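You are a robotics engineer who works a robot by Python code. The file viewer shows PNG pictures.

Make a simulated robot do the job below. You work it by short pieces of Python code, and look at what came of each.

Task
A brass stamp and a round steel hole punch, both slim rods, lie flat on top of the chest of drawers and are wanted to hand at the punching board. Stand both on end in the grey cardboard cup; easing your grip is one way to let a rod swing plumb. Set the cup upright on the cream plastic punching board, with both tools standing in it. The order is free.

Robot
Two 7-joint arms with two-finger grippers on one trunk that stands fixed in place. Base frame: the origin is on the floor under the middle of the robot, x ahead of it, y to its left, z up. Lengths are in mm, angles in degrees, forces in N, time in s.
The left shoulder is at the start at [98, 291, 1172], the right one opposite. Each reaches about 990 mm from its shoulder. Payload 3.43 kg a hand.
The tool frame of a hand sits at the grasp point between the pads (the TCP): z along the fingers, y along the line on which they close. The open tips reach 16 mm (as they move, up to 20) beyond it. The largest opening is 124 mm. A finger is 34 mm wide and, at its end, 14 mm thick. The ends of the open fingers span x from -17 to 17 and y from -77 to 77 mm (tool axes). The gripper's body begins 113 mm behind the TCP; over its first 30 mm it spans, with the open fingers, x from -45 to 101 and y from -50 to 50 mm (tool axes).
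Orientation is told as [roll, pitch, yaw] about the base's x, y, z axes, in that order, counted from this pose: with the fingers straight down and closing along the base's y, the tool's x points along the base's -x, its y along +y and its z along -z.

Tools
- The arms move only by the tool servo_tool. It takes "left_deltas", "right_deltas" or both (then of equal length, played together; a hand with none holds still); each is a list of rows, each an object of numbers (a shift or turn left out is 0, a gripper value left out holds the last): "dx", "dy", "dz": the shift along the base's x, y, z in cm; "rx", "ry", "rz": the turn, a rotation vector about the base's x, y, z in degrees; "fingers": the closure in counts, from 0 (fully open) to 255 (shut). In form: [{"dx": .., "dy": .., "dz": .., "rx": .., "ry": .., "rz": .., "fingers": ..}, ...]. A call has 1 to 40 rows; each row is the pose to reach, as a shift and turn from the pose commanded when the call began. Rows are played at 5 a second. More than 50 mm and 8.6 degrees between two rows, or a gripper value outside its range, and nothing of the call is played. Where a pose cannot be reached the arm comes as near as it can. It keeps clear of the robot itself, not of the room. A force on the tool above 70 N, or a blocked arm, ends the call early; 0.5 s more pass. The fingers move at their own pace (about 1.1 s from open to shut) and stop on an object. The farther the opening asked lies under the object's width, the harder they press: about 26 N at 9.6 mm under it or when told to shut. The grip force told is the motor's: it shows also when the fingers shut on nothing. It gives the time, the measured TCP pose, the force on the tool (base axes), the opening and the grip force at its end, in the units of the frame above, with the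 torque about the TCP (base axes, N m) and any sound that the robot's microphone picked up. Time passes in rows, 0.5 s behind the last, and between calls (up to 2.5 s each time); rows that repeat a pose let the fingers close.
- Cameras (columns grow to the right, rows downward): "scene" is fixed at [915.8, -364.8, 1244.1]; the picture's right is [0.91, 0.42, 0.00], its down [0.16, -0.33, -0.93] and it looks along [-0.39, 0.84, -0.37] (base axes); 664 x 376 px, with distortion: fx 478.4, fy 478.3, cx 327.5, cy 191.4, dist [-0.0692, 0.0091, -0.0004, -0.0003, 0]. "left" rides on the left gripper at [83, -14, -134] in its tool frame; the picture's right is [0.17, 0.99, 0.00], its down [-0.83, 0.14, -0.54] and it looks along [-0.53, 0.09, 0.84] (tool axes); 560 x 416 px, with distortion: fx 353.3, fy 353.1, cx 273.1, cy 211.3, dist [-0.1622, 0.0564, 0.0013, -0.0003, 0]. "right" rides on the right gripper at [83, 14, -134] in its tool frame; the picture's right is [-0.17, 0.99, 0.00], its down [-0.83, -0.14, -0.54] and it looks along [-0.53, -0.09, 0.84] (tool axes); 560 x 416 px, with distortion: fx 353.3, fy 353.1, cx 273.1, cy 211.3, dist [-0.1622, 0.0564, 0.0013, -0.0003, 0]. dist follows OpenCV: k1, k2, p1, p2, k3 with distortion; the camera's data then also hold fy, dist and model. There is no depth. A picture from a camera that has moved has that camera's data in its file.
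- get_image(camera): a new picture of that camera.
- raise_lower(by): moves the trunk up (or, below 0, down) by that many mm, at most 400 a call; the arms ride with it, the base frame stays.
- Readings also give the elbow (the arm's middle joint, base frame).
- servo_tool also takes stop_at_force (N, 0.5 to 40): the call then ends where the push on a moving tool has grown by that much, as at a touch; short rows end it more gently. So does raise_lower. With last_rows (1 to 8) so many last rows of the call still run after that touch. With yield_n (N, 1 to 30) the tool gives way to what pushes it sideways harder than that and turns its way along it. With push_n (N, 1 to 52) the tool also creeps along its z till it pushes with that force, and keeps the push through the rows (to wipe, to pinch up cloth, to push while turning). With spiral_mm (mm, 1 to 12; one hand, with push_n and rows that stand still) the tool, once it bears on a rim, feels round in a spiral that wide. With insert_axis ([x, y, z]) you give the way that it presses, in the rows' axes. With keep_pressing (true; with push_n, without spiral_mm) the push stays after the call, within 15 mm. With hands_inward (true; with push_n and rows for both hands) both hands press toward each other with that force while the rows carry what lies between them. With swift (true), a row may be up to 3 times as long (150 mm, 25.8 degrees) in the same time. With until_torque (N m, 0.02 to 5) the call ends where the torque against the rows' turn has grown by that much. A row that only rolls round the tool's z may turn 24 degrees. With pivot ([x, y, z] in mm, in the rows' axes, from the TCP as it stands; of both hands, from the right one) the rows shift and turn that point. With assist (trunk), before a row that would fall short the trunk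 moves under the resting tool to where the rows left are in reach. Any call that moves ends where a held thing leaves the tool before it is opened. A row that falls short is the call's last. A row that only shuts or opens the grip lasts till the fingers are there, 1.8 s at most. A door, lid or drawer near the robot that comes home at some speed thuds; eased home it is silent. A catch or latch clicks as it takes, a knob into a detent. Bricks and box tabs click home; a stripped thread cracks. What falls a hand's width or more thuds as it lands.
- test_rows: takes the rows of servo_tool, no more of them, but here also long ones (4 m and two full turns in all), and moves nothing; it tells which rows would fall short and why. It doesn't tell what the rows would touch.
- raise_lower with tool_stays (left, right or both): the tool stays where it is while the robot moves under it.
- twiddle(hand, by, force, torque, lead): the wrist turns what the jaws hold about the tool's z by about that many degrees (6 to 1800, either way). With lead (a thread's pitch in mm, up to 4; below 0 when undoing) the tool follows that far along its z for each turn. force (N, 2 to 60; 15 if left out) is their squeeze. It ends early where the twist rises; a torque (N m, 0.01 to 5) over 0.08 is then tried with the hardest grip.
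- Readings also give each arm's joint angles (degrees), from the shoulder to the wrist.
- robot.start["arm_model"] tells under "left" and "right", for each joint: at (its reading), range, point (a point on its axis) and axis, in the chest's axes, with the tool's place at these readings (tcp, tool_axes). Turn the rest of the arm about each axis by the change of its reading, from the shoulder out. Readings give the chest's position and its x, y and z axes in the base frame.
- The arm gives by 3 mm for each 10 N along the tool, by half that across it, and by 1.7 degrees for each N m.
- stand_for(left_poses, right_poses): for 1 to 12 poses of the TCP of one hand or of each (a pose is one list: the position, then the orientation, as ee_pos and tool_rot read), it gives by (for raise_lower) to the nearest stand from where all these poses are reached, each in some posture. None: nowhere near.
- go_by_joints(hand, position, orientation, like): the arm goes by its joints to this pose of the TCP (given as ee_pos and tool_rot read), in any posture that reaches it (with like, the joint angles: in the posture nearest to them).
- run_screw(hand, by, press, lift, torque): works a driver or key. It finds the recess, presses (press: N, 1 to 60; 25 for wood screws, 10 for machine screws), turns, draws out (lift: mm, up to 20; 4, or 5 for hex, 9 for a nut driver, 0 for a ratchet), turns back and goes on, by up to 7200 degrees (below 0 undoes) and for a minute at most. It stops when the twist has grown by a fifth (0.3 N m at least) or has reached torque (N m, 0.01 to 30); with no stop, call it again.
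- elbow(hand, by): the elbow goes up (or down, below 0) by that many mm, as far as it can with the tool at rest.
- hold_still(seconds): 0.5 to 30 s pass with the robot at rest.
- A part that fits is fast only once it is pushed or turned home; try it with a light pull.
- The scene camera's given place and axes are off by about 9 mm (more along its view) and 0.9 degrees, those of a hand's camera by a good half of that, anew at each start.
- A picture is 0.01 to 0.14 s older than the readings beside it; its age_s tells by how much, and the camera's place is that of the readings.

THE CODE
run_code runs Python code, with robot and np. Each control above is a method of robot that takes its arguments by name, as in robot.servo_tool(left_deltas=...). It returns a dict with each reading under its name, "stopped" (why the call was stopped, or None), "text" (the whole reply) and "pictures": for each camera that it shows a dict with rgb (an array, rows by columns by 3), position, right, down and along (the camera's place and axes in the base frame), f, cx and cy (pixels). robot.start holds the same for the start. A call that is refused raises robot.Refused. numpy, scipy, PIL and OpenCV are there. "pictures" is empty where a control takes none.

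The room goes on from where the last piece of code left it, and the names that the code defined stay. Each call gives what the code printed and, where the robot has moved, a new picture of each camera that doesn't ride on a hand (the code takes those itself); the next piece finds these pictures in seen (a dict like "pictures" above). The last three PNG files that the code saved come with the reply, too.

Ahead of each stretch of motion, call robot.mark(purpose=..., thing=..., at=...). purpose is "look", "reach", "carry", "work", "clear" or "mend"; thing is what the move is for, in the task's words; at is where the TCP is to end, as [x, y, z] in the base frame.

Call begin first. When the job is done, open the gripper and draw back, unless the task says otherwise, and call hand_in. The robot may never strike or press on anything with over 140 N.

Request:
begin()

```text
The code runs in /workdir/runs/start0.
t: 0.0
left_ee_pos: [374.6, 554.8, 1006.7]
left_tool_rot: [0.0, 0.0, 0.0]
left_force: [0.3, -0.3, 0.1]
left_torque: [-0.02, 0.0, -0.03]
left_opening: 124.1
left_gripper_force: 0.0
left_joint angles: [42.3, 126.6, -9.7, 124.6, -67.3, 29.1, 124.8]
left_elbow: [99.0, 602.2, 1398.6]
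right_ee_pos: [426.1, 76.3, 975.3]
right_tool_rot: [0.0, 0.1, 0.2]
right_force: [0.3, -0.5, 0.5]
right_torque: [-0.04, 0.01, -0.01]
right_opening: 123.8
right_gripper_force: 0.1
right_joint angles: [146.3, -8.2, -89.6, 98.9, -83.6, 20.8, -161.6]
right_elbow: [449.3, -204.9, 1311.3]
trunk travel left (down, up): [-324.0, 267.0]
chest position: [80.7, 0.4, 1182.6]
chest axes: [[0.8235, 0.0003, -0.5673], [-0.0004, 1.0, 0.0], [0.5673, 0.0002, 0.8235]]
at 0 s; pictures: scene
```

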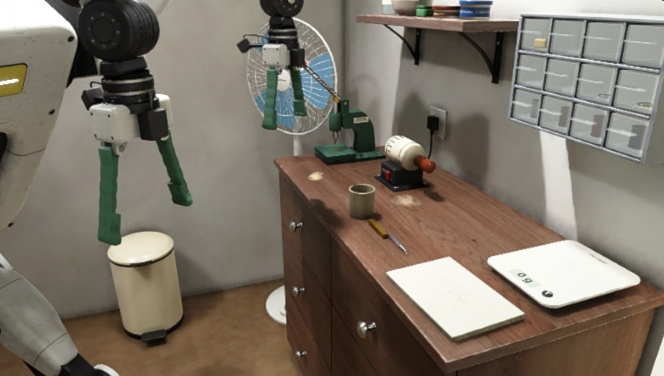

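```python
from PIL import Image
import cv2
print(robot.start.keys())
print(robot.start['arm_model'])
def grab(c, name=None, scale=2):
    r = robot.get_image(camera=c)
    p = r['pictures'][c]
    im = Image.fromarray(p['rgb'])
    im.resize((im.width*scale, im.height*scale), Image.LANCZOS).save((name or c)+'.png')
    return p
S0=grab('scene'); L0=grab('left'); R0=grab('right')
for p in (S0,L0,R0): print({k:v for k,v in p.items() if k!='rgb'})
```

```text
dict_keys(['stopped', 'text', 't', 'left_ee_pos', 'left_tool_rot', 'left_force', 'left_torque', 'left_opening', 'left_gripper_force', 'left_joint angles', 'left_elbow', 'right_ee_pos', 'right_tool_rot', 'right_force', 'right_torque', 'right_opening', 'right_gripper_force', 'right_joint angles', 'right_elbow', 'trunk travel left (down, up)', 'chest position', 'chest axes', 'pictures', 'arm_model'])
{'left': {'at': [42.28, 126.61, -9.72, 124.57, -67.32, 29.05, 124.8], 'range': [[-66.0, 170.0], [-23.0, 147.0], [-147.0, 147.0], [2.0, 144.0], [-84.0, 84.0], [-115.0, 115.0], [-172.0, 172.0]], 'point': [[20.0, 216.1, 0.0], [20.0, 291.0, 0.0], [-26.3, 383.6, 50.9], [-108.0, 603.1, 187.9], [144.6, 523.7, 268.4], [202.7, 555.7, 223.2], [233.9, 555.7, 177.9]], 'axis': [[0.0, -1.0, 0.0], [0.7399, 0.0, 0.6727], [0.4012, -0.8027, -0.4413], [0.4073, 0.5878, -0.699], [-0.1352, -0.7181, -0.6827], [-0.6764, 0.5704, -0.466], [-0.5673, 0.0001, 0.8235]], 'slides': [False, False, False, False, False, False, False], 'tcp': [341.7, 555.7, 21.4], 'tool_axes': [[-0.8235, -0.0005, -0.5673], [-0.0003, 1.0, -0.0004], [0.5673, -0.0001, -0.8235]]}, 'right': {'at': [146.32, -8.23, -89.63, 98.94, -83.65, 20.8, -161.63], 'range': [[-66.0, 170.0], [-23.0, 147.0], [-147.0, 147.0], [2.0, 144.0], [-84.0, 84.0], [-115.0, 115.0], [-172.0, 172.0]], 'point':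 [[20.0, -216.0, 0.0], [20.0, -291.0, 0.0], [83.4, -274.5, 95.1], [228.5, -204.1, 313.2], [199.0, 68.0, 272.2], [263.8, 77.0, 225.8], [295.0, 77.0, 180.5]], 'axis': [[0.0, -1.0, 0.0], [0.8322, 0.0, -0.5545], [0.5488, 0.1431, 0.8236], [-0.8317, -0.0064, 0.5552], [0.5289, 0.2952, 0.7957], [-0.2599, 0.9488, -0.1793], [0.5674, -0.0001, -0.8235]], 'slides': [False, False, False, False, False, False, False], 'tcp': [402.8, 77.0, 24.0], 'tool_axes': [[-0.8235, -0.0006, -0.5674], [-0.0004, 1.0, -0.0004], [0.5674, -0.0001, -0.8235]]}}
{'position': array([ 915.8, -364.8, 1244.1]), 'right': array([0.9064, 0.4223, 0.    ]), 'down': array([ 0.1555, -0.3337, -0.9298]), 'along': array([-0.3927,  0.8428, -0.3681]), 'f': 478.4, 'cx': 327.5, 'cy': 191.4, 'fy': 478.3, 'dist': array([-0.0692,  0.0091, -0.0004, -0.0003,  0.    ]), 'model': 'radial', 'age_s': 0.018}
{'position': array([ 291.4,  541.1, 1141. ]), 'right': array([-1.653e-01,  9.862e-01,  5.000e-04]), 'down': array([0.8304, 0.1389, 0.5395]), 'along': array([ 0.532 ,  0.0896, -0.842 ]), 'f': 353.3, 'cx': 273.1, 'cy': 211.3, 'fy': 353.1, 'dist': array([-0.1622,  0.0564,  0.0013, -0.0003,  0.    ]), 'model': 'radial', 'age_s': 0.046}
{'position': array([ 342.9,   91.6, 1107.5]), 'right': array([1.661e-01, 9.861e-01, 6.000e-04]), 'down': array([ 0.8309, -0.1403,  0.5385]), 'along': array([ 0.5311, -0.0889, -0.8426]), 'f': 353.3, 'cx': 273.1, 'cy': 211.3, 'fy': 353.1, 'dist': array([-0.1622,  0.0564,  0.0013, -0.0003,  0.    ]), 'model': 'radial', 'age_s': 0.046}
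at 0 s; pictures: scene.png, left.png, right.png
```

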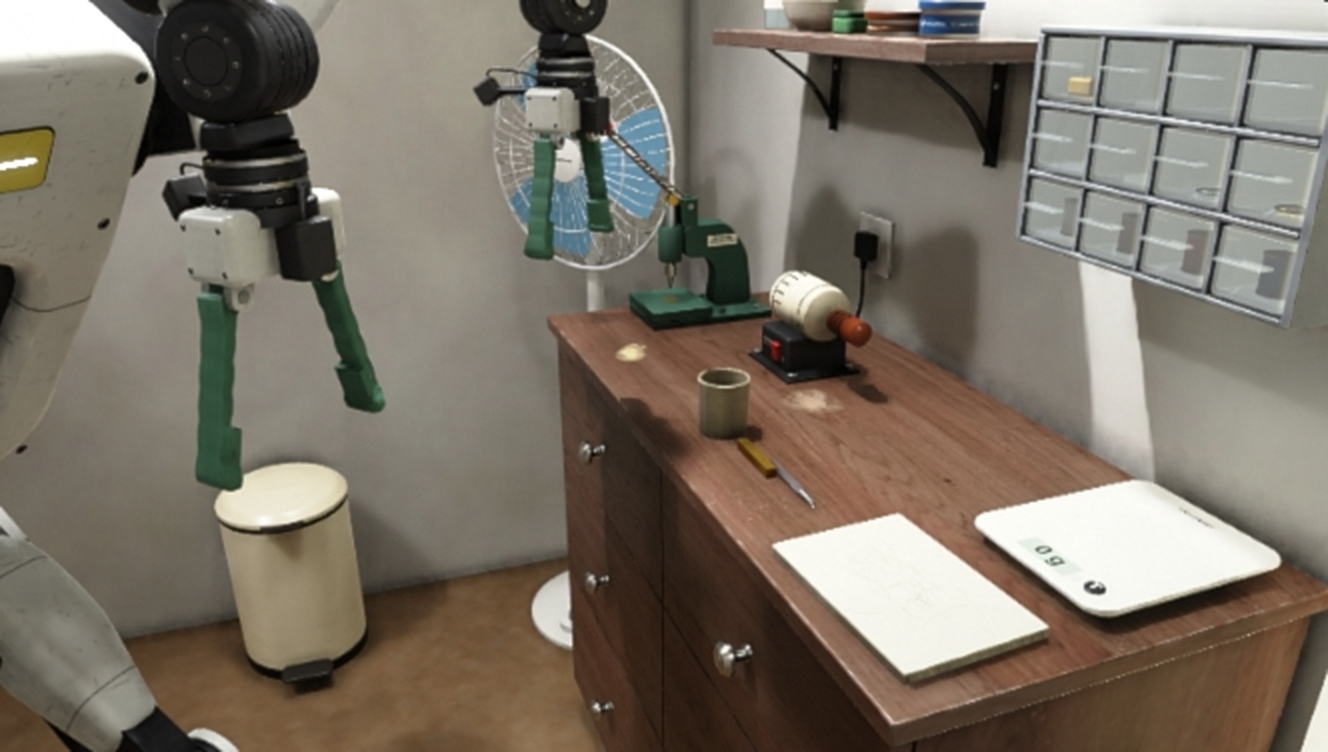

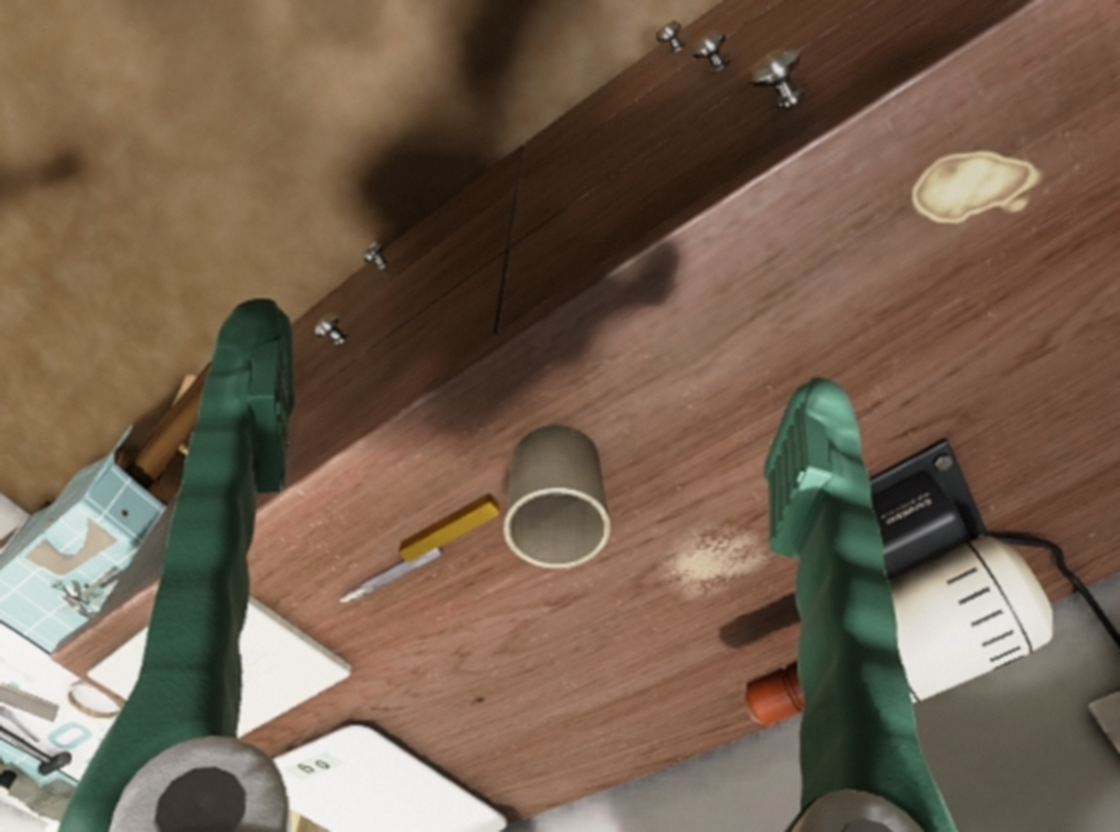

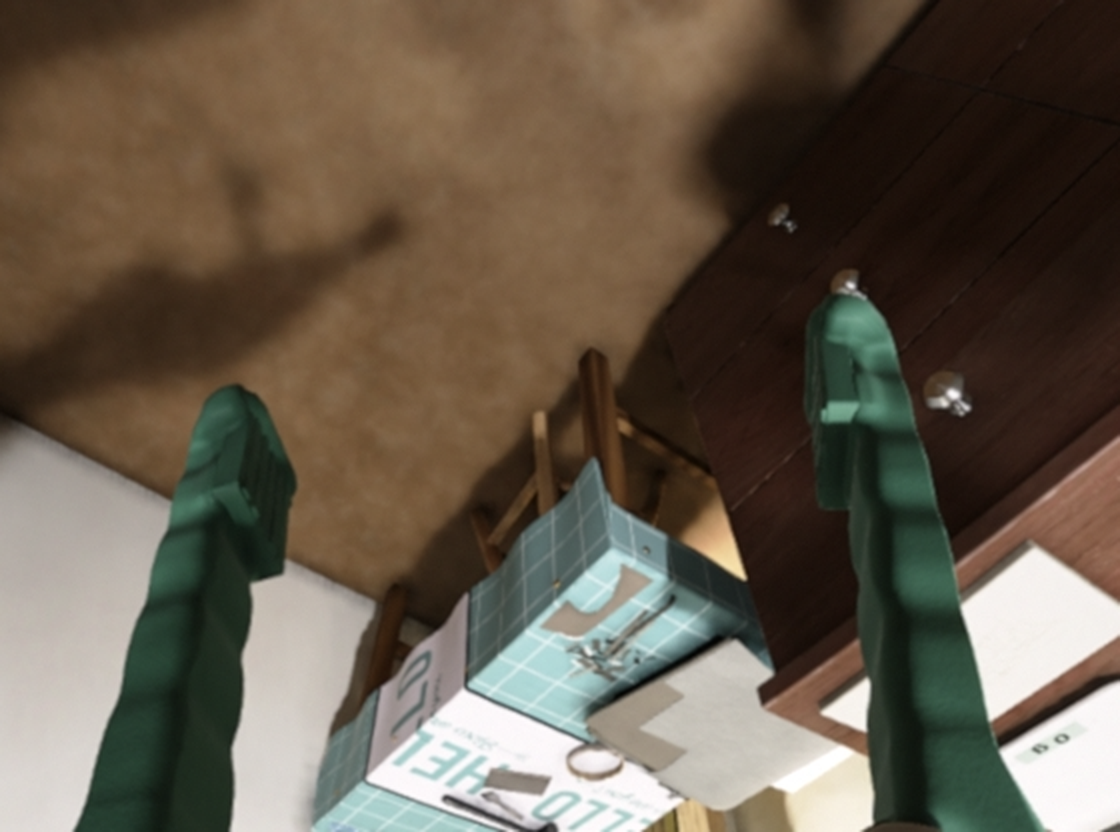

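```python
def K(p): return np.array([[p['f'],0,p['cx']],[0,p.get('fy',p['f']),p['cy']],[0,0,1.]])
def Rm(p): return np.array([p['right'],p['down'],p['along']],float)
def ray(p,uv):
    n=cv2.undistortPointsIter(np.array([[uv]],float),K(p),np.array(p['dist'],float),None,None,(3,100,1e-9))[0,0]
    d=Rm(p).T@np.array([n[0],n[1],1]); return np.array(p['position'],float),d/np.linalg.norm(d)
def proj(p,X):
    X=np.atleast_2d(np.array(X,float)); c=(X-np.array(p['position']))@Rm(p).T
    return cv2.projectPoints(c,np.zeros(3),np.zeros(3),K(p),np.array(p['dist'],float))[0][:,0]
def onz(p,uv,z):
    o,d=ray(p,uv); return o+d*(z-o[2])/d[2]
def tri(*obs):
    A=np.zeros((3,3));b=np.zeros(3);rs=[]
    for p,uv in obs:
        o,d=ray(p,uv);M=np.eye(3)-np.outer(d,d);A+=M;b+=M@o;rs.append((o,M))
    X=np.linalg.solve(A,b); return X,[float(np.linalg.norm(M@(X-o))) for o,M in rs]
from PIL import ImageDraw
def crop(p,box,name,s=8,pts=None,grid=10):
    im=Image.fromarray(p['rgb']).crop(box); im=im.resize((im.width*s,im.height*s),Image.BICUBIC)
    d=ImageDraw.Draw(im)
    for x in range((box[0]//grid+1)*grid,box[2],grid):
        X=(x-box[0]+.5)*s; d.line([X,0,X,8],fill='cyan'); d.text((X+2,8),str(x),fill='cyan')
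    for y in range((box[1]//grid+1)*grid,box[3],grid):
        Y=(y-box[1]+.5)*s; d.line([0,Y,8,Y],fill='cyan'); d.text((10,Y-4),str(y),fill='cyan')
    if pts is not None:
        for u,v in pts:
            X=(u-box[0]+.5)*s;Y=(v-box[1]+.5)*s; d.ellipse([X-2,Y-2,X+2,Y+2],fill='red')
    im.save(name+'.png')
crop(S0,(335,172,425,262),'a',11)
crop(L0,(160,200,320,315),'b',7)
```

```text
at 0 s; pictures: a.png, b.png
```

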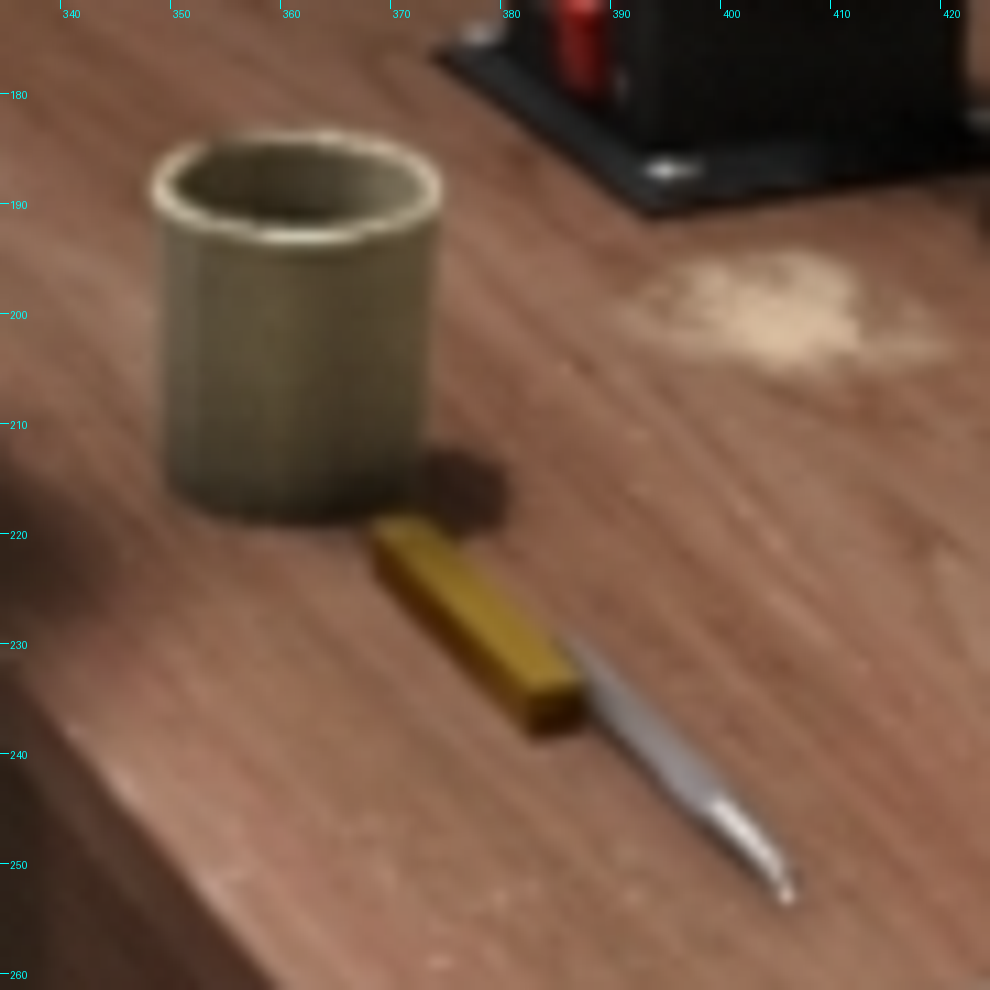

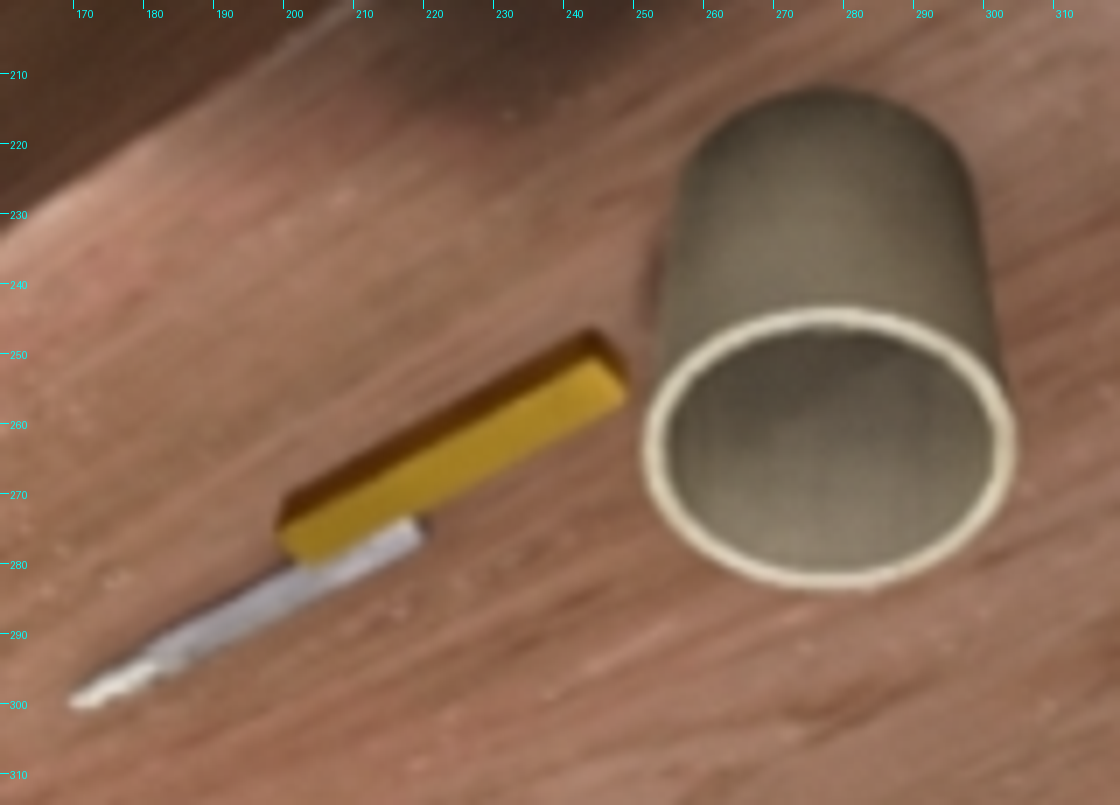

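```python
np.set_printoptions(precision=1,suppress=True)
pairs={'cup rim c':((361.5,188.4),(278,263.6)),
'punch tip':((406.2,253),(170,299.8)),
'stamp top near front':((382,234.3),(199,275.3)),
'stamp top near back':((387.8,233.3),(203.5,281)),
'stamp top far front':((368.3,219.3),(244.5,250.5)),
'stamp top far back':((373.8,218.3),(249.3,256.3)),
'stain':((315.5,176),(487,92.5)),
'dust':((405.5,200),(357,281)),
'board far back':((449,256.5),(175,336)),
}
for k,(a,b) in pairs.items(): print(k,*tri((S0,a),(L0,b)))
print(tri((S0,(386,272)),(R0,(515.5,272))))
crop(S0,(375,245,535,350),'a',7)
crop(L0,(20,280,200,400),'b',6)
crop(R0,(370,250,560,400),'c',6)
```

```text
cup rim c [551.7 592.3 843.8] [4.867177150101385, 4.86717715010134]
punch tip [702.8 455.6 780.4] [3.4248090836688414, 3.4248090836689364]
stamp top near front [637.  498.  788.5] [3.655967258086015, 3.655967258085974]
stamp top near back [646.8 505.  789.2] [4.364932169275035, 4.364932169275348]
stamp top far front [584.2 554.8 788.4] [4.638181756271246, 4.638181756271142]
stamp top far back [593.6 562.6 788.7] [5.6172028610899245, 5.61720286108982]
stain [337.7 783.5 779.9] [5.3701873898092, 5.37018738980933]
dust [622.7 720.6 778.4] [5.027964507434758, 5.027964507434648]
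board far back [784.5 464.3 785.5] [5.055555899258581, 5.055555899258623]
(array([694. , 360.5, 787.1]), [2.126587816227008, 2.126587816226953])
at 0 s; pictures: a.png, b.png, c.png
```

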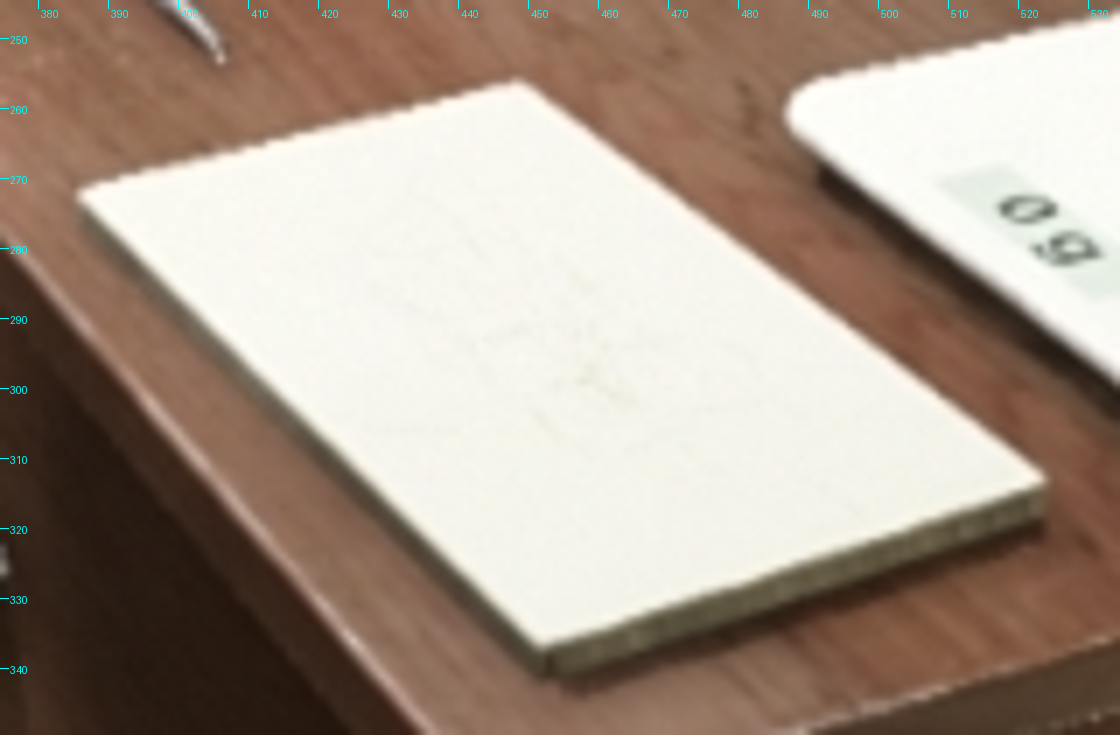

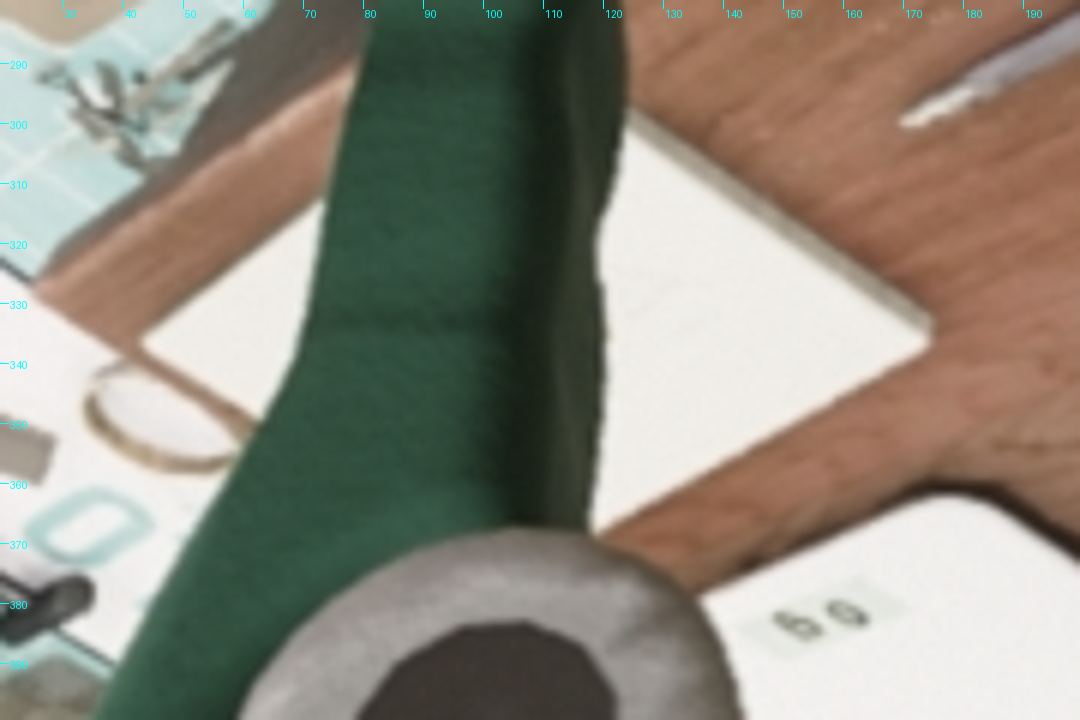

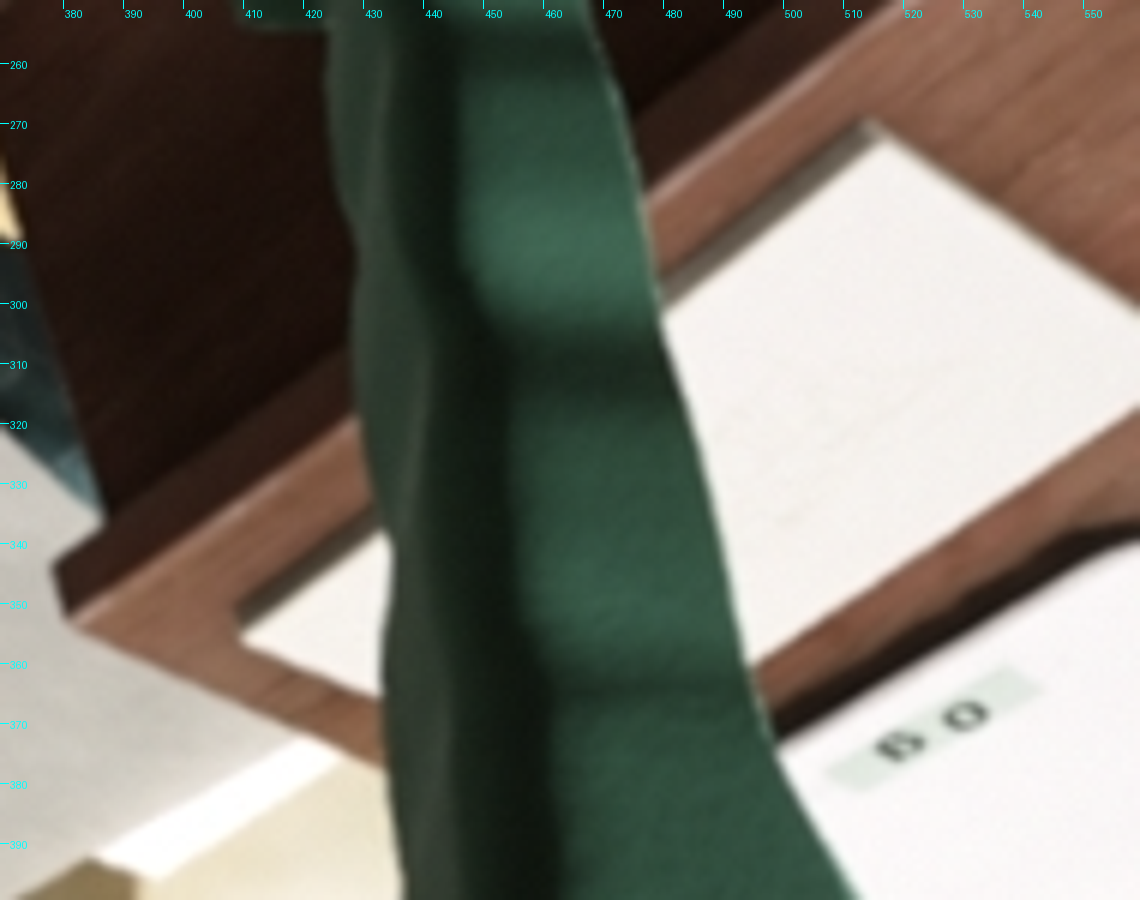

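```python
crop(S0,(85,130,205,255),'a',8)
crop(L0,(90,135,170,265),'b',7)
crop(L0,(370,175,450,305),'c',7)
for uv in [(385.7,272),(449,255.8),(524.3,313),(452,337.3)]: print(onz(S0,uv,787))
print(tri((S0,(452,337.3)),(R0,(409.3,355.7)),(L0,(43,336.3))))
for n,uv in {'fl':(274,159),'fr':(446,364),'br':(664,292)}.items(): print(n,onz(S0,uv,778))
```

```text
[693.2 364.3 787. ]
[786.3 472.9 787. ]
[935.9 336.1 787. ]
[841.8 229.  787. ]
(array([841.6, 225.8, 785.5]), [3.141903309517174, 3.875259290497028, 4.861707197916986])
fl [144.6 885.3 778. ]
fr [844.7 179.2 778. ]
br [1163.8  514.7  778. ]
at 0 s; pictures: a.png, b.png, c.png
```

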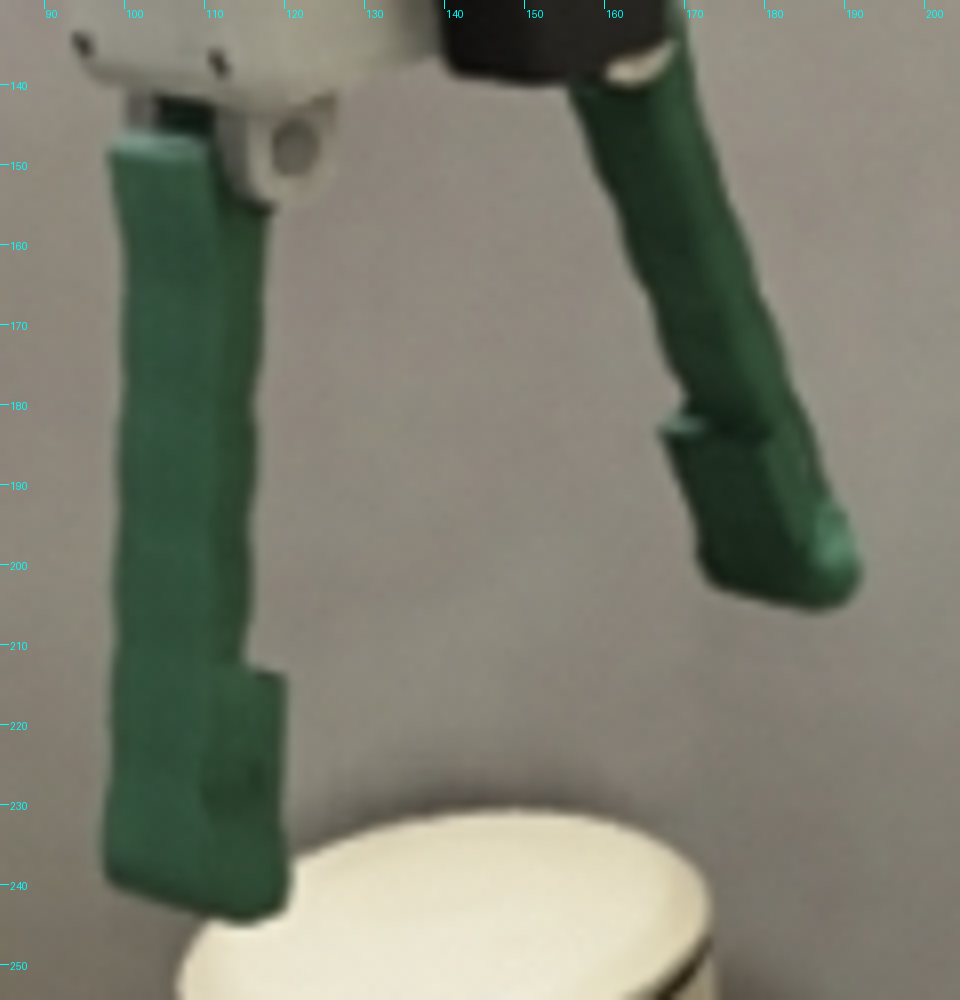

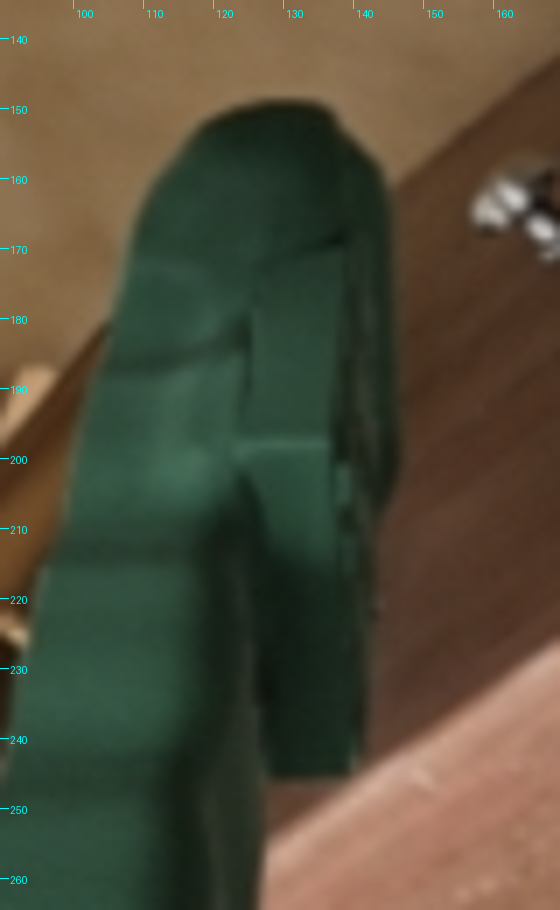

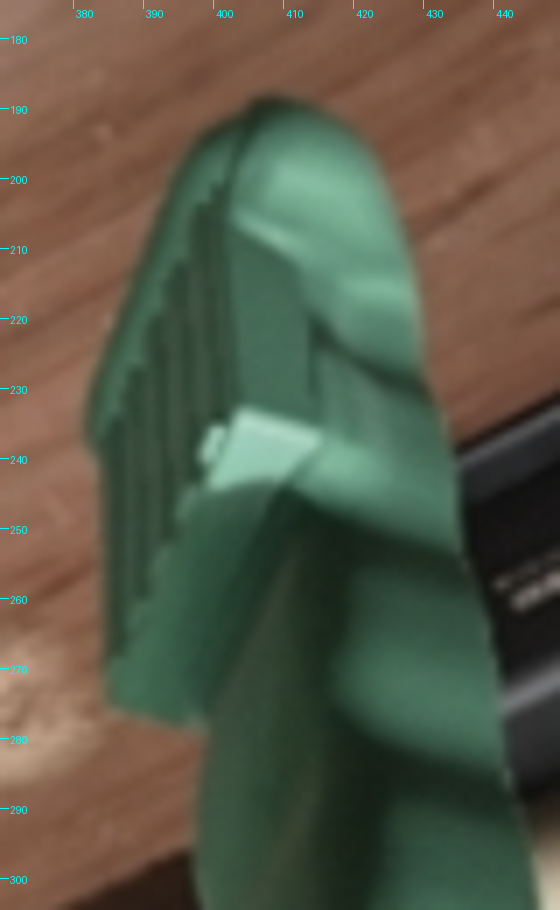

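```python
from scipy.spatial.transform import Rotation as Rot, Slerp
from scipy.interpolate import PchipInterpolator, CubicSpline
from scipy.optimize import least_squares
R00=np.diag([-1.,1,-1])
def rpy2R(r): return Rot.from_euler('xyz',r,degrees=True).as_matrix()@R00
def R2rpy(R): return Rot.from_matrix(R@R00.T).as_euler('xyz',degrees=True)
cmd={'p':np.array(robot.start['left_ee_pos'],float),'R':rpy2R(robot.start['left_tool_rot'])}
last=robot.start
def row(p,R,f=None):
    d=(np.array(p)-cmd['p'])/10; rv=Rot.from_matrix(R@cmd['R'].T).as_rotvec(degrees=True)
    r=dict(dx=d[0],dy=d[1],dz=d[2],rx=rv[0],ry=rv[1],rz=rv[2]); r={k:float(v) for k,v in r.items()}
    if f is not None: r['fingers']=float(f)
    return r
def cnt(mm): return float(np.clip(255*(1-mm/124.),0,255))
def show(r):
    print('t',r['t'],'stopped',r['stopped'])
    for k in ['left_ee_pos','left_tool_rot','left_force','left_torque','left_opening','left_gripper_force','left_joint angles','left_elbow']: print(' ',k,r.get(k))
    for l in r['text'].split('\n'):
        if not l.startswith(('left_','right_','t:','chest','trunk')): print('  >',l)
def play(poses,**kw):
    global last
    rows=[row(*q) for q in poses]
    r=robot.servo_tool(left_deltas=rows,**kw); last=r
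    if r['stopped'] is None: cmd['p']=np.array(poses[-1][0],float); cmd['R']=poses[-1][1]
    else: cmd['p']=np.array(r['left_ee_pos'],float); cmd['R']=rpy2R(r['left_tool_rot'])
    show(r); return r
def bez(P,t):
    P=[np.array(p,float) for p in P]
    while len(P)>1: P=[a*(1-t)+b*t for a,b in zip(P[:-1],P[1:])]
    return P[0]
def sm(t): t=np.clip(t,0,1); return t*t*(3-2*t)
def path(ctrl,R1=None,rwin=(0,1),f=None,fat=0.0,vmax=36,wmax=7.5,p0=None,R0_=None):
    p0=cmd['p'] if p0 is None else p0; Ra=cmd['R'] if R0_ is None else R0_
    R1=Ra if R1 is None else R1
    P=[p0]+list(ctrl); ts=np.linspace(0,1,401); pts=np.array([bez(P,t) for t in ts])
    s=np.r_[0,np.cumsum(np.linalg.norm(np.diff(pts,axis=0),axis=1))]; sn=s/max(s[-1],1e-9) if s[-1]>1e-6 else ts
    rv=Rot.from_matrix(R1@Ra.T).as_rotvec(degrees=True)
    x=np.clip((sn-rwin[0])/(rwin[1]-rwin[0]),0,1); a=x if rwin==(0,1) else 0.5*x+0.5*sm(x)
    c=np.r_[0,np.cumsum(np.maximum(np.diff(s)/vmax,np.diff(a)*np.linalg.norm(rv)/wmax))]
    n=int(np.ceil(c[-1]))+2
    w=np.ones(n); 
    for i,k in enumerate((0.33,0.7)):
        if i<n: w[i]=min(w[i],k); w[-1-i]=min(w[-1-i],k)
    cs=np.cumsum(w)/w.sum()*c[-1]; out=[]
    for ci in cs:
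        t=np.interp(ci,c,ts); ai=np.interp(t,ts,a); si=np.interp(t,ts,sn)
        out.append((bez(P,t),Rot.from_rotvec(rv*ai,degrees=True).as_matrix()@Ra, f if si>=fat else None))
    return out
u=np.array([0.68,-0.735,0]);u/=np.linalg.norm(u); v=np.array([-u[1],u[0],0])
def Rplace(az,th):
    f=np.array([np.cos(np.radians(az)),np.sin(np.radians(az)),0]); t=np.radians(th)
    z=f*np.sin(t)+np.array([0,0,-np.cos(t)]); x=f*np.cos(t)+np.array([0,0,np.sin(t)])
    return np.array([x,np.cross(z,x),z]).T
Rg=rpy2R([0,0,-47])
for az in (30,45,60,75,90):
    rows=[row([552,592,900],Rg),row([552,592,830],Rg),row([814,350,840],Rg),row([589,559,800],Rg),row([589,559,880],Rg),row([814,350,950],Rplace(az,75)),row([814,350,875],Rplace(az,75))]
    print(az,robot.test_rows(left_deltas=rows)['text'])
```

```text
30 left hand would fall short: row 3, 4, 6, 7 (row 3: joint 2 at its end (1 is at the shoulder); short by 139.0 mm and 0.0 degrees; another posture of the arm reaches the last pose; with assist the robot looks for a place from which the rows are in reach)
45 left hand would fall short: row 3, 4, 6, 7 (row 3: joint 2 at its end (1 is at the shoulder); short by 139.0 mm and 0.0 degrees; another posture of the arm reaches the last pose; with assist the robot looks for a place from which the rows are in reach)
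60 left hand would fall short: row 3, 4, 6, 7 (row 3: joint 2 at its end (1 is at the shoulder); short by 139.0 mm and 0.0 degrees; another posture of the arm reaches the last pose; with assist the robot looks for a place from which the rows are in reach)
75 left hand would fall short: row 3, 4, 6, 7 (row 3: joint 2 at its end (1 is at the shoulder); short by 139.0 mm and 0.0 degrees; another posture of the arm reaches the last pose; with assist the robot looks for a place from which the rows are in reach)
90 left hand would fall short: row 3, 4, 6, 7 (row 3: joint 2 at its end (1 is at the shoulder); short by 139.0 mm and 0.0 degrees; the last pose is in reach with the trunk moved by -100.0 mm; with assist the robot looks for a place from which the rows are in reach)
at 0 s; pictures: scene
```

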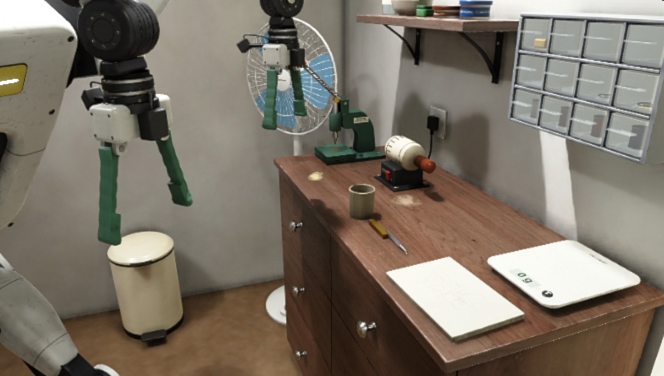

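```python
AM=robot.start['arm_model']
CP=np.array(robot.start['chest position']); CA=np.array(robot.start['chest axes']).T
def rodr(a,t):
    Kx=np.array([[0,-a[2],a[1]],[a[2],0,-a[0]],[-a[1],a[0],0]]); return np.eye(3)+np.sin(t)*Kx+(1-np.cos(t))*Kx@Kx
def fk(q,h='left',CP_=None,CA_=None,pts=False):
    CP_=CP if CP_ is None else CP_; CA_=CA if CA_ is None else CA_
    m=AM[h]; R=np.eye(3); t=np.zeros(3); P=[];A=[]
    for i in range(7):
        a=np.array(m['axis'][i]); a=a/np.linalg.norm(a); p=np.array(m['point'][i])
        P.append(CP_+CA_@(R@p+t)); A.append(CA_@R@a)
        Ri=rodr(a,np.radians(q[i]-m['at'][i])); t=t+R@(p-Ri@p); R=R@Ri
    p=CP_+CA_@(R@np.array(m['tcp'])+t); Rt=CA_@R@np.array(m['tool_axes']).T
    return (p,Rt,np.array(P),np.array(A)) if pts else (p,Rt)
q0=np.array(robot.start['left_joint angles'])
p,R,P,A=fk(q0,pts=True); print(p,R2rpy(R)); print(P); print(np.round(A,2).tolist())
def ik(p,R,q,h='left',it=150,**kw):
    lo,hi=np.array(AM[h]['range']).T; q=np.clip(np.array(q,float),lo,hi)
    for k in range(it):
        pp,RR,P,A=fk(q,h,pts=True,**kw)
        e=np.r_[np.array(p)-pp,300*Rot.from_matrix(R@RR.T).as_rotvec()]
        if np.linalg.norm(e)<0.3: break
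        J=np.vstack([np.cross(A,pp-P).T,300*A.T])
        free=np.ones(7)
        for _ in range(3):
            Jf=J*free; dq=np.degrees(Jf.T@np.linalg.solve(Jf@Jf.T+100*np.eye(6),e))
            bad=((q<=lo)&(dq<0))|((q>=hi)&(dq>0))
            if not bad.any(): break
            free[bad]=0
        dq*=min(1,15/max(np.abs(dq).max(),1e-9)); q=np.clip(q+dq,lo,hi)
    return q,np.linalg.norm(e)
rng=np.random.default_rng(0)
def sols(p,R,h='left',n=60,**kw):
    lo,hi=np.array(AM[h]['range']).T; out=[]
    for i in range(n):
        q,e=ik(p,R,rng.uniform(lo,hi),h,it=60,**kw)
        if e<1 and all(np.abs(q-o).max()>20 for o in out): out.append(q)
    return sorted(out,key=lambda q:q[1])
for nm,p,R in [('cup',[552,592,830],Rg),('board',[814,350,840],Rg),('stamp',[589,559,800],Rg),('punch',[640,520,800],Rg),('pl45',[814,350,875],Rplace(45,75))]:
    print(nm)
    for q in sols(p,R): print('  ',q,fk(q,pts=True)[2][3])
```

```text
[ 374.   555.8 1006.4] [-0.1 -0.   0. ]
[[  97.1  216.5 1171.3]
 [  97.1  291.4 1171.3]
 [  87.7  384.  1239.4]
 [  98.   603.5 1398.6]
 [ 351.7  524.1 1321.6]
 [ 374.   556.  1251.5]
 [ 374.   556.  1196.5]]
[[0.0, -1.0, 0.0], [0.99, 0.0, 0.13], [0.08, -0.8, -0.59], [-0.06, 0.59, -0.81], [-0.5, -0.72, -0.49], [-0.82, 0.57, -0.0], [-0.0, 0.0, 1.0]]
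cup
   [126.7   0.2  96.3  82.8  84.    2.9 139.9] [ 481.6  325.1 1182.3]
   [140.2   3.5 116.2  87.6  63.5  16.7 131.6] [ 469.1  343.9 1260.4]
   [ 156.8   58.9 -146.3   87.7  -62.7   17.1   67.8] [ 292.   611.9 1262.8]
   [ 131.4   66.4 -103.5   83.   -83.2    3.6   59.4] [ 279.1  631.6 1185.6]
   [-45.4 113.9  71.7  83.4 -81.4   5.   60. ] [ 279.7  630.9 1193.2]
   [-28.  118.4  43.1  86.5 -68.4  13.9  65.3] [ 287.2  619.6 1243.4]
   [-15.6 129.4  14.1  90.4 -46.7  23.8  75.5] [ 309.2  583.7 1307.8]
   [-13.1 140.1  -3.1  92.6 -26.4  28.8  85.9] [ 336.2  539.4 1345.6]
board
   [114.6   0.2   2.7   7.1  41.7 -86.1 -89.4] [ 481.6  294.6 1136.2]
   [ 102.3    3.2   -2.7   32.1   20.9 -100.5  -69.5] [ 464.8  311.4 1055.3]
   [ 100.7    4.2    1.9   35.4    0.1 -101.6  -51.8] [ 460.8  321.1 1045.1]
   [110.5   8.5   3.1  15.1 -41.  -91.5 -15. ] [ 473.7  349.9 1109.7]
stamp
   [128.9  -1.8 106.2  79.   75.    7.2 145.4] [ 482.2  310.6 1191.1]
   [151.4  12.8 146.6  87.5  27.6  28.3 120. ] [ 440.5  393.9 1315. ]
   [ 145.4   54.3 -136.3   82.1  -62.5   15.7   69.7] [ 332.1  590.9 1235.7]
   [120.6  59.7 -92.2  76.3 -84.   -0.6  59.6] [ 318.2  607.5 1154.5]
   [-58.5 120.3  86.1  76.6 -83.3  -0.   59.9] [ 318.2  607.6 1157.3]
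   [-41.2 123.   56.3  80.4 -69.8  11.1  66. ] [ 326.   599.8 1210.9]
   [-30.2 128.6  34.1  83.5 -56.   19.2  73.2] [ 338.2  581.  1255.5]
   [-21.2 147.   -2.4  88.3 -18.1  29.8  94.3] [ 381.4  502.2 1325.6]
punch
   [122.4  -4.5  95.4  66.3  84.    0.3 161. ] [ 482.8  293.6 1153.9]
   [134.8  -1.4 119.7  73.   64.4  18.2 149.9] [ 479.1  309.9 1224.3]
   [146.8   7.3 145.1  79.2  34.9  31.1 131.7] [ 458.1  358.7 1290.3]
   [ 146.4   41.5 -147.    76.1  -51.9   25.1   78. ] [ 385.3  533.4 1257.6]
   [ 136.1   47.5 -123.2   71.7  -68.8   15.    67.7] [ 374.7  556.9 1210.2]
   [ 124.7   49.9 -100.    67.5  -80.9    3.9   60.9] [ 369.2  565.2 1166.5]
   [-55.1 130.2  79.7  67.6 -80.7   4.   61. ] [ 369.3  565.2 1166.9]
   [-37.3 135.7  42.3  74.4 -59.2  21.4  73.5] [ 380.5  544.7 1239. ]
   [-27.7 147.   12.5  79.7 -31.1  32.   90.9] [ 400.5  495.2 1295.7]
pl45
   [ 68.7 -22.    3.4  73.6  57.2  -8.8 152.9] [324.4 149.1 893.5]
   [ 72.7  -2.8 -31.2  67.4  77.1 -34.3 172. ] [355.3 256.3 886.3]
   [ 127.8    1.2 -139.6   65.4  -82.2  -44.9   36.4] [ 483.   278.7 1168.6]
   [105.2  18.  -81.4  65.4 -82.2 -92.7  -2. ] [ 453.1  380.  1050.9]
   [ 101.8   20.1 -104.9   68.6   73.8  -94.5 -134.1] [ 436.8  394.4 1019.5]
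   [102.3  23.3 -79.7  73.7 -56.6 -95.5 -27.6] [ 437.8  414.6 1037.9]
   [ 103.7   24.3 -103.7   75.4   49.8  -95.6 -112. ] [ 433.8  421.6 1034.4]
   [102.3  27.3 -86.5  79.5 -21.9 -95.5 -56. ] [ 427.7  439.8 1038. ]
   [103.6  27.6 -96.8  79.9  17.4 -95.5 -86. ] [ 427.8  441.4 1040.2]
at 0 s; pictures: none, as the robot has not moved
```

```python
def Rcup(az,tilt):  # fingers lean toward azimuth az, camera on the near (low) side
    return Rot.from_euler('z',az,degrees=True).as_matrix()@rpy2R([0,-tilt,0])
print(np.round(Rcup(0,30),2).tolist())
B=np.array([805,358.])
for a0,a1,tl in [(-20,-20,30),(-20,-20,40),(-30,-30,45),(0,-20,45),(-10,-30,55)]:
    rows=[row([552,592,900],Rcup(a0,tl)),row([552,592,825],Rcup(a0,tl)),row([552,592,865],Rcup(a0,tl)),row([*B,865],Rcup(a1,tl)),row([*B,835],Rcup(a1,tl)),row([*(B-[30,-10]),900],Rcup(a1,tl)),row([589,559,870],Rg),row([589,559,798],Rg)]
    print('cup',a0,a1,tl,robot.test_rows(left_deltas=rows)['text'])
for az in (20,10,0,-10,-20,-30):
  for g in ([589,559],[645,520]):
    rows=[row([552,592,900],Rg),row([*g,798],Rg),row([*g,860],Rg),row([*B,960],Rplace(az,75)),row([*B,875],Rplace(az,75))]
    print(az,g,robot.test_rows(left_deltas=rows)['text'])
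```

```text
[[-0.87, 0.0, 0.5], [0.0, 1.0, 0.0], [-0.5, 0.0, -0.87]]
cup -20 -20 30 every row is in reach
cup -20 -20 40 every row is in reach
cup -30 -30 45 every row is in reach
cup 0 -20 45 every row is in reach
cup -10 -30 55 every row is in reach
20 [589, 559] left hand would fall short: row 4 (row 4: joint 2, 5 at its end (1 is at the shoulder); short by 151.0 mm and 62.0 degrees; another posture of the arm reaches the last pose; with assist the robot looks for a place from which the rows are in reach)
20 [645, 520] left hand would fall short: row 4 (row 4: joint 2, 5 at its end (1 is at the shoulder); short by 149.0 mm and 77.0 degrees; another posture of the arm reaches the last pose; with assist the robot looks for a place from which the rows are in reach)
10 [589, 559] every row is in reach
10 [645, 520] every row is in reach
0 [589, 559] every row is in reach
0 [645, 520] every row is in reach
-10 [589, 559] left hand would fall short: row 4, 5 (row 4: joint 1, 7 at its end (1 is at the shoulder); short by 131.0 mm and 89.0 degrees; another posture of the arm reaches the last pose; with assist the robot looks for a place from which the rows are in reach)
-10 [645, 520] left hand would fall short: row 4, 5 (row 4: joint 1, 7 at its end (1 is at the shoulder); short by 103.0 mm and 89.0 degrees; another posture of the arm reaches the last pose; with assist the robot looks for a place from which the rows are in reach)
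-20 [589, 559] left hand would fall short: row 4, 5 (row 4: joint 1, 7 at its end (1 is at the shoulder); short by 117.0 mm and 77.0 degrees; another posture of the arm reaches the last pose; with assist the robot looks for a place from which the rows are in reach)
-20 [645, 520] left hand would fall short: row 4, 5 (row 4: joint 1, 7 at its end (1 is at the shoulder); short by 92.0 mm and 76.0 degrees; another posture of the arm reaches the last pose; with assist the robot looks for a place from which the rows are in reach)
-30 [589, 559] left hand would fall short: row 4, 5 (row 4: joint 1, 7 at its end (1 is at the shoulder); short by 101.0 mm and 63.0 degrees; another posture of the arm reaches the last pose; with assist the robot looks for a place from which the rows are in reach)
-30 [645, 520] left hand would fall short: row 4, 5 (row 4: joint 2 at its end (1 is at the shoulder); short by 207.0 mm and 161.0 degrees; another posture of the arm reaches the last pose; with assist the robot looks for a place from which the rows are in reach)
at 0 s; pictures: scene
```

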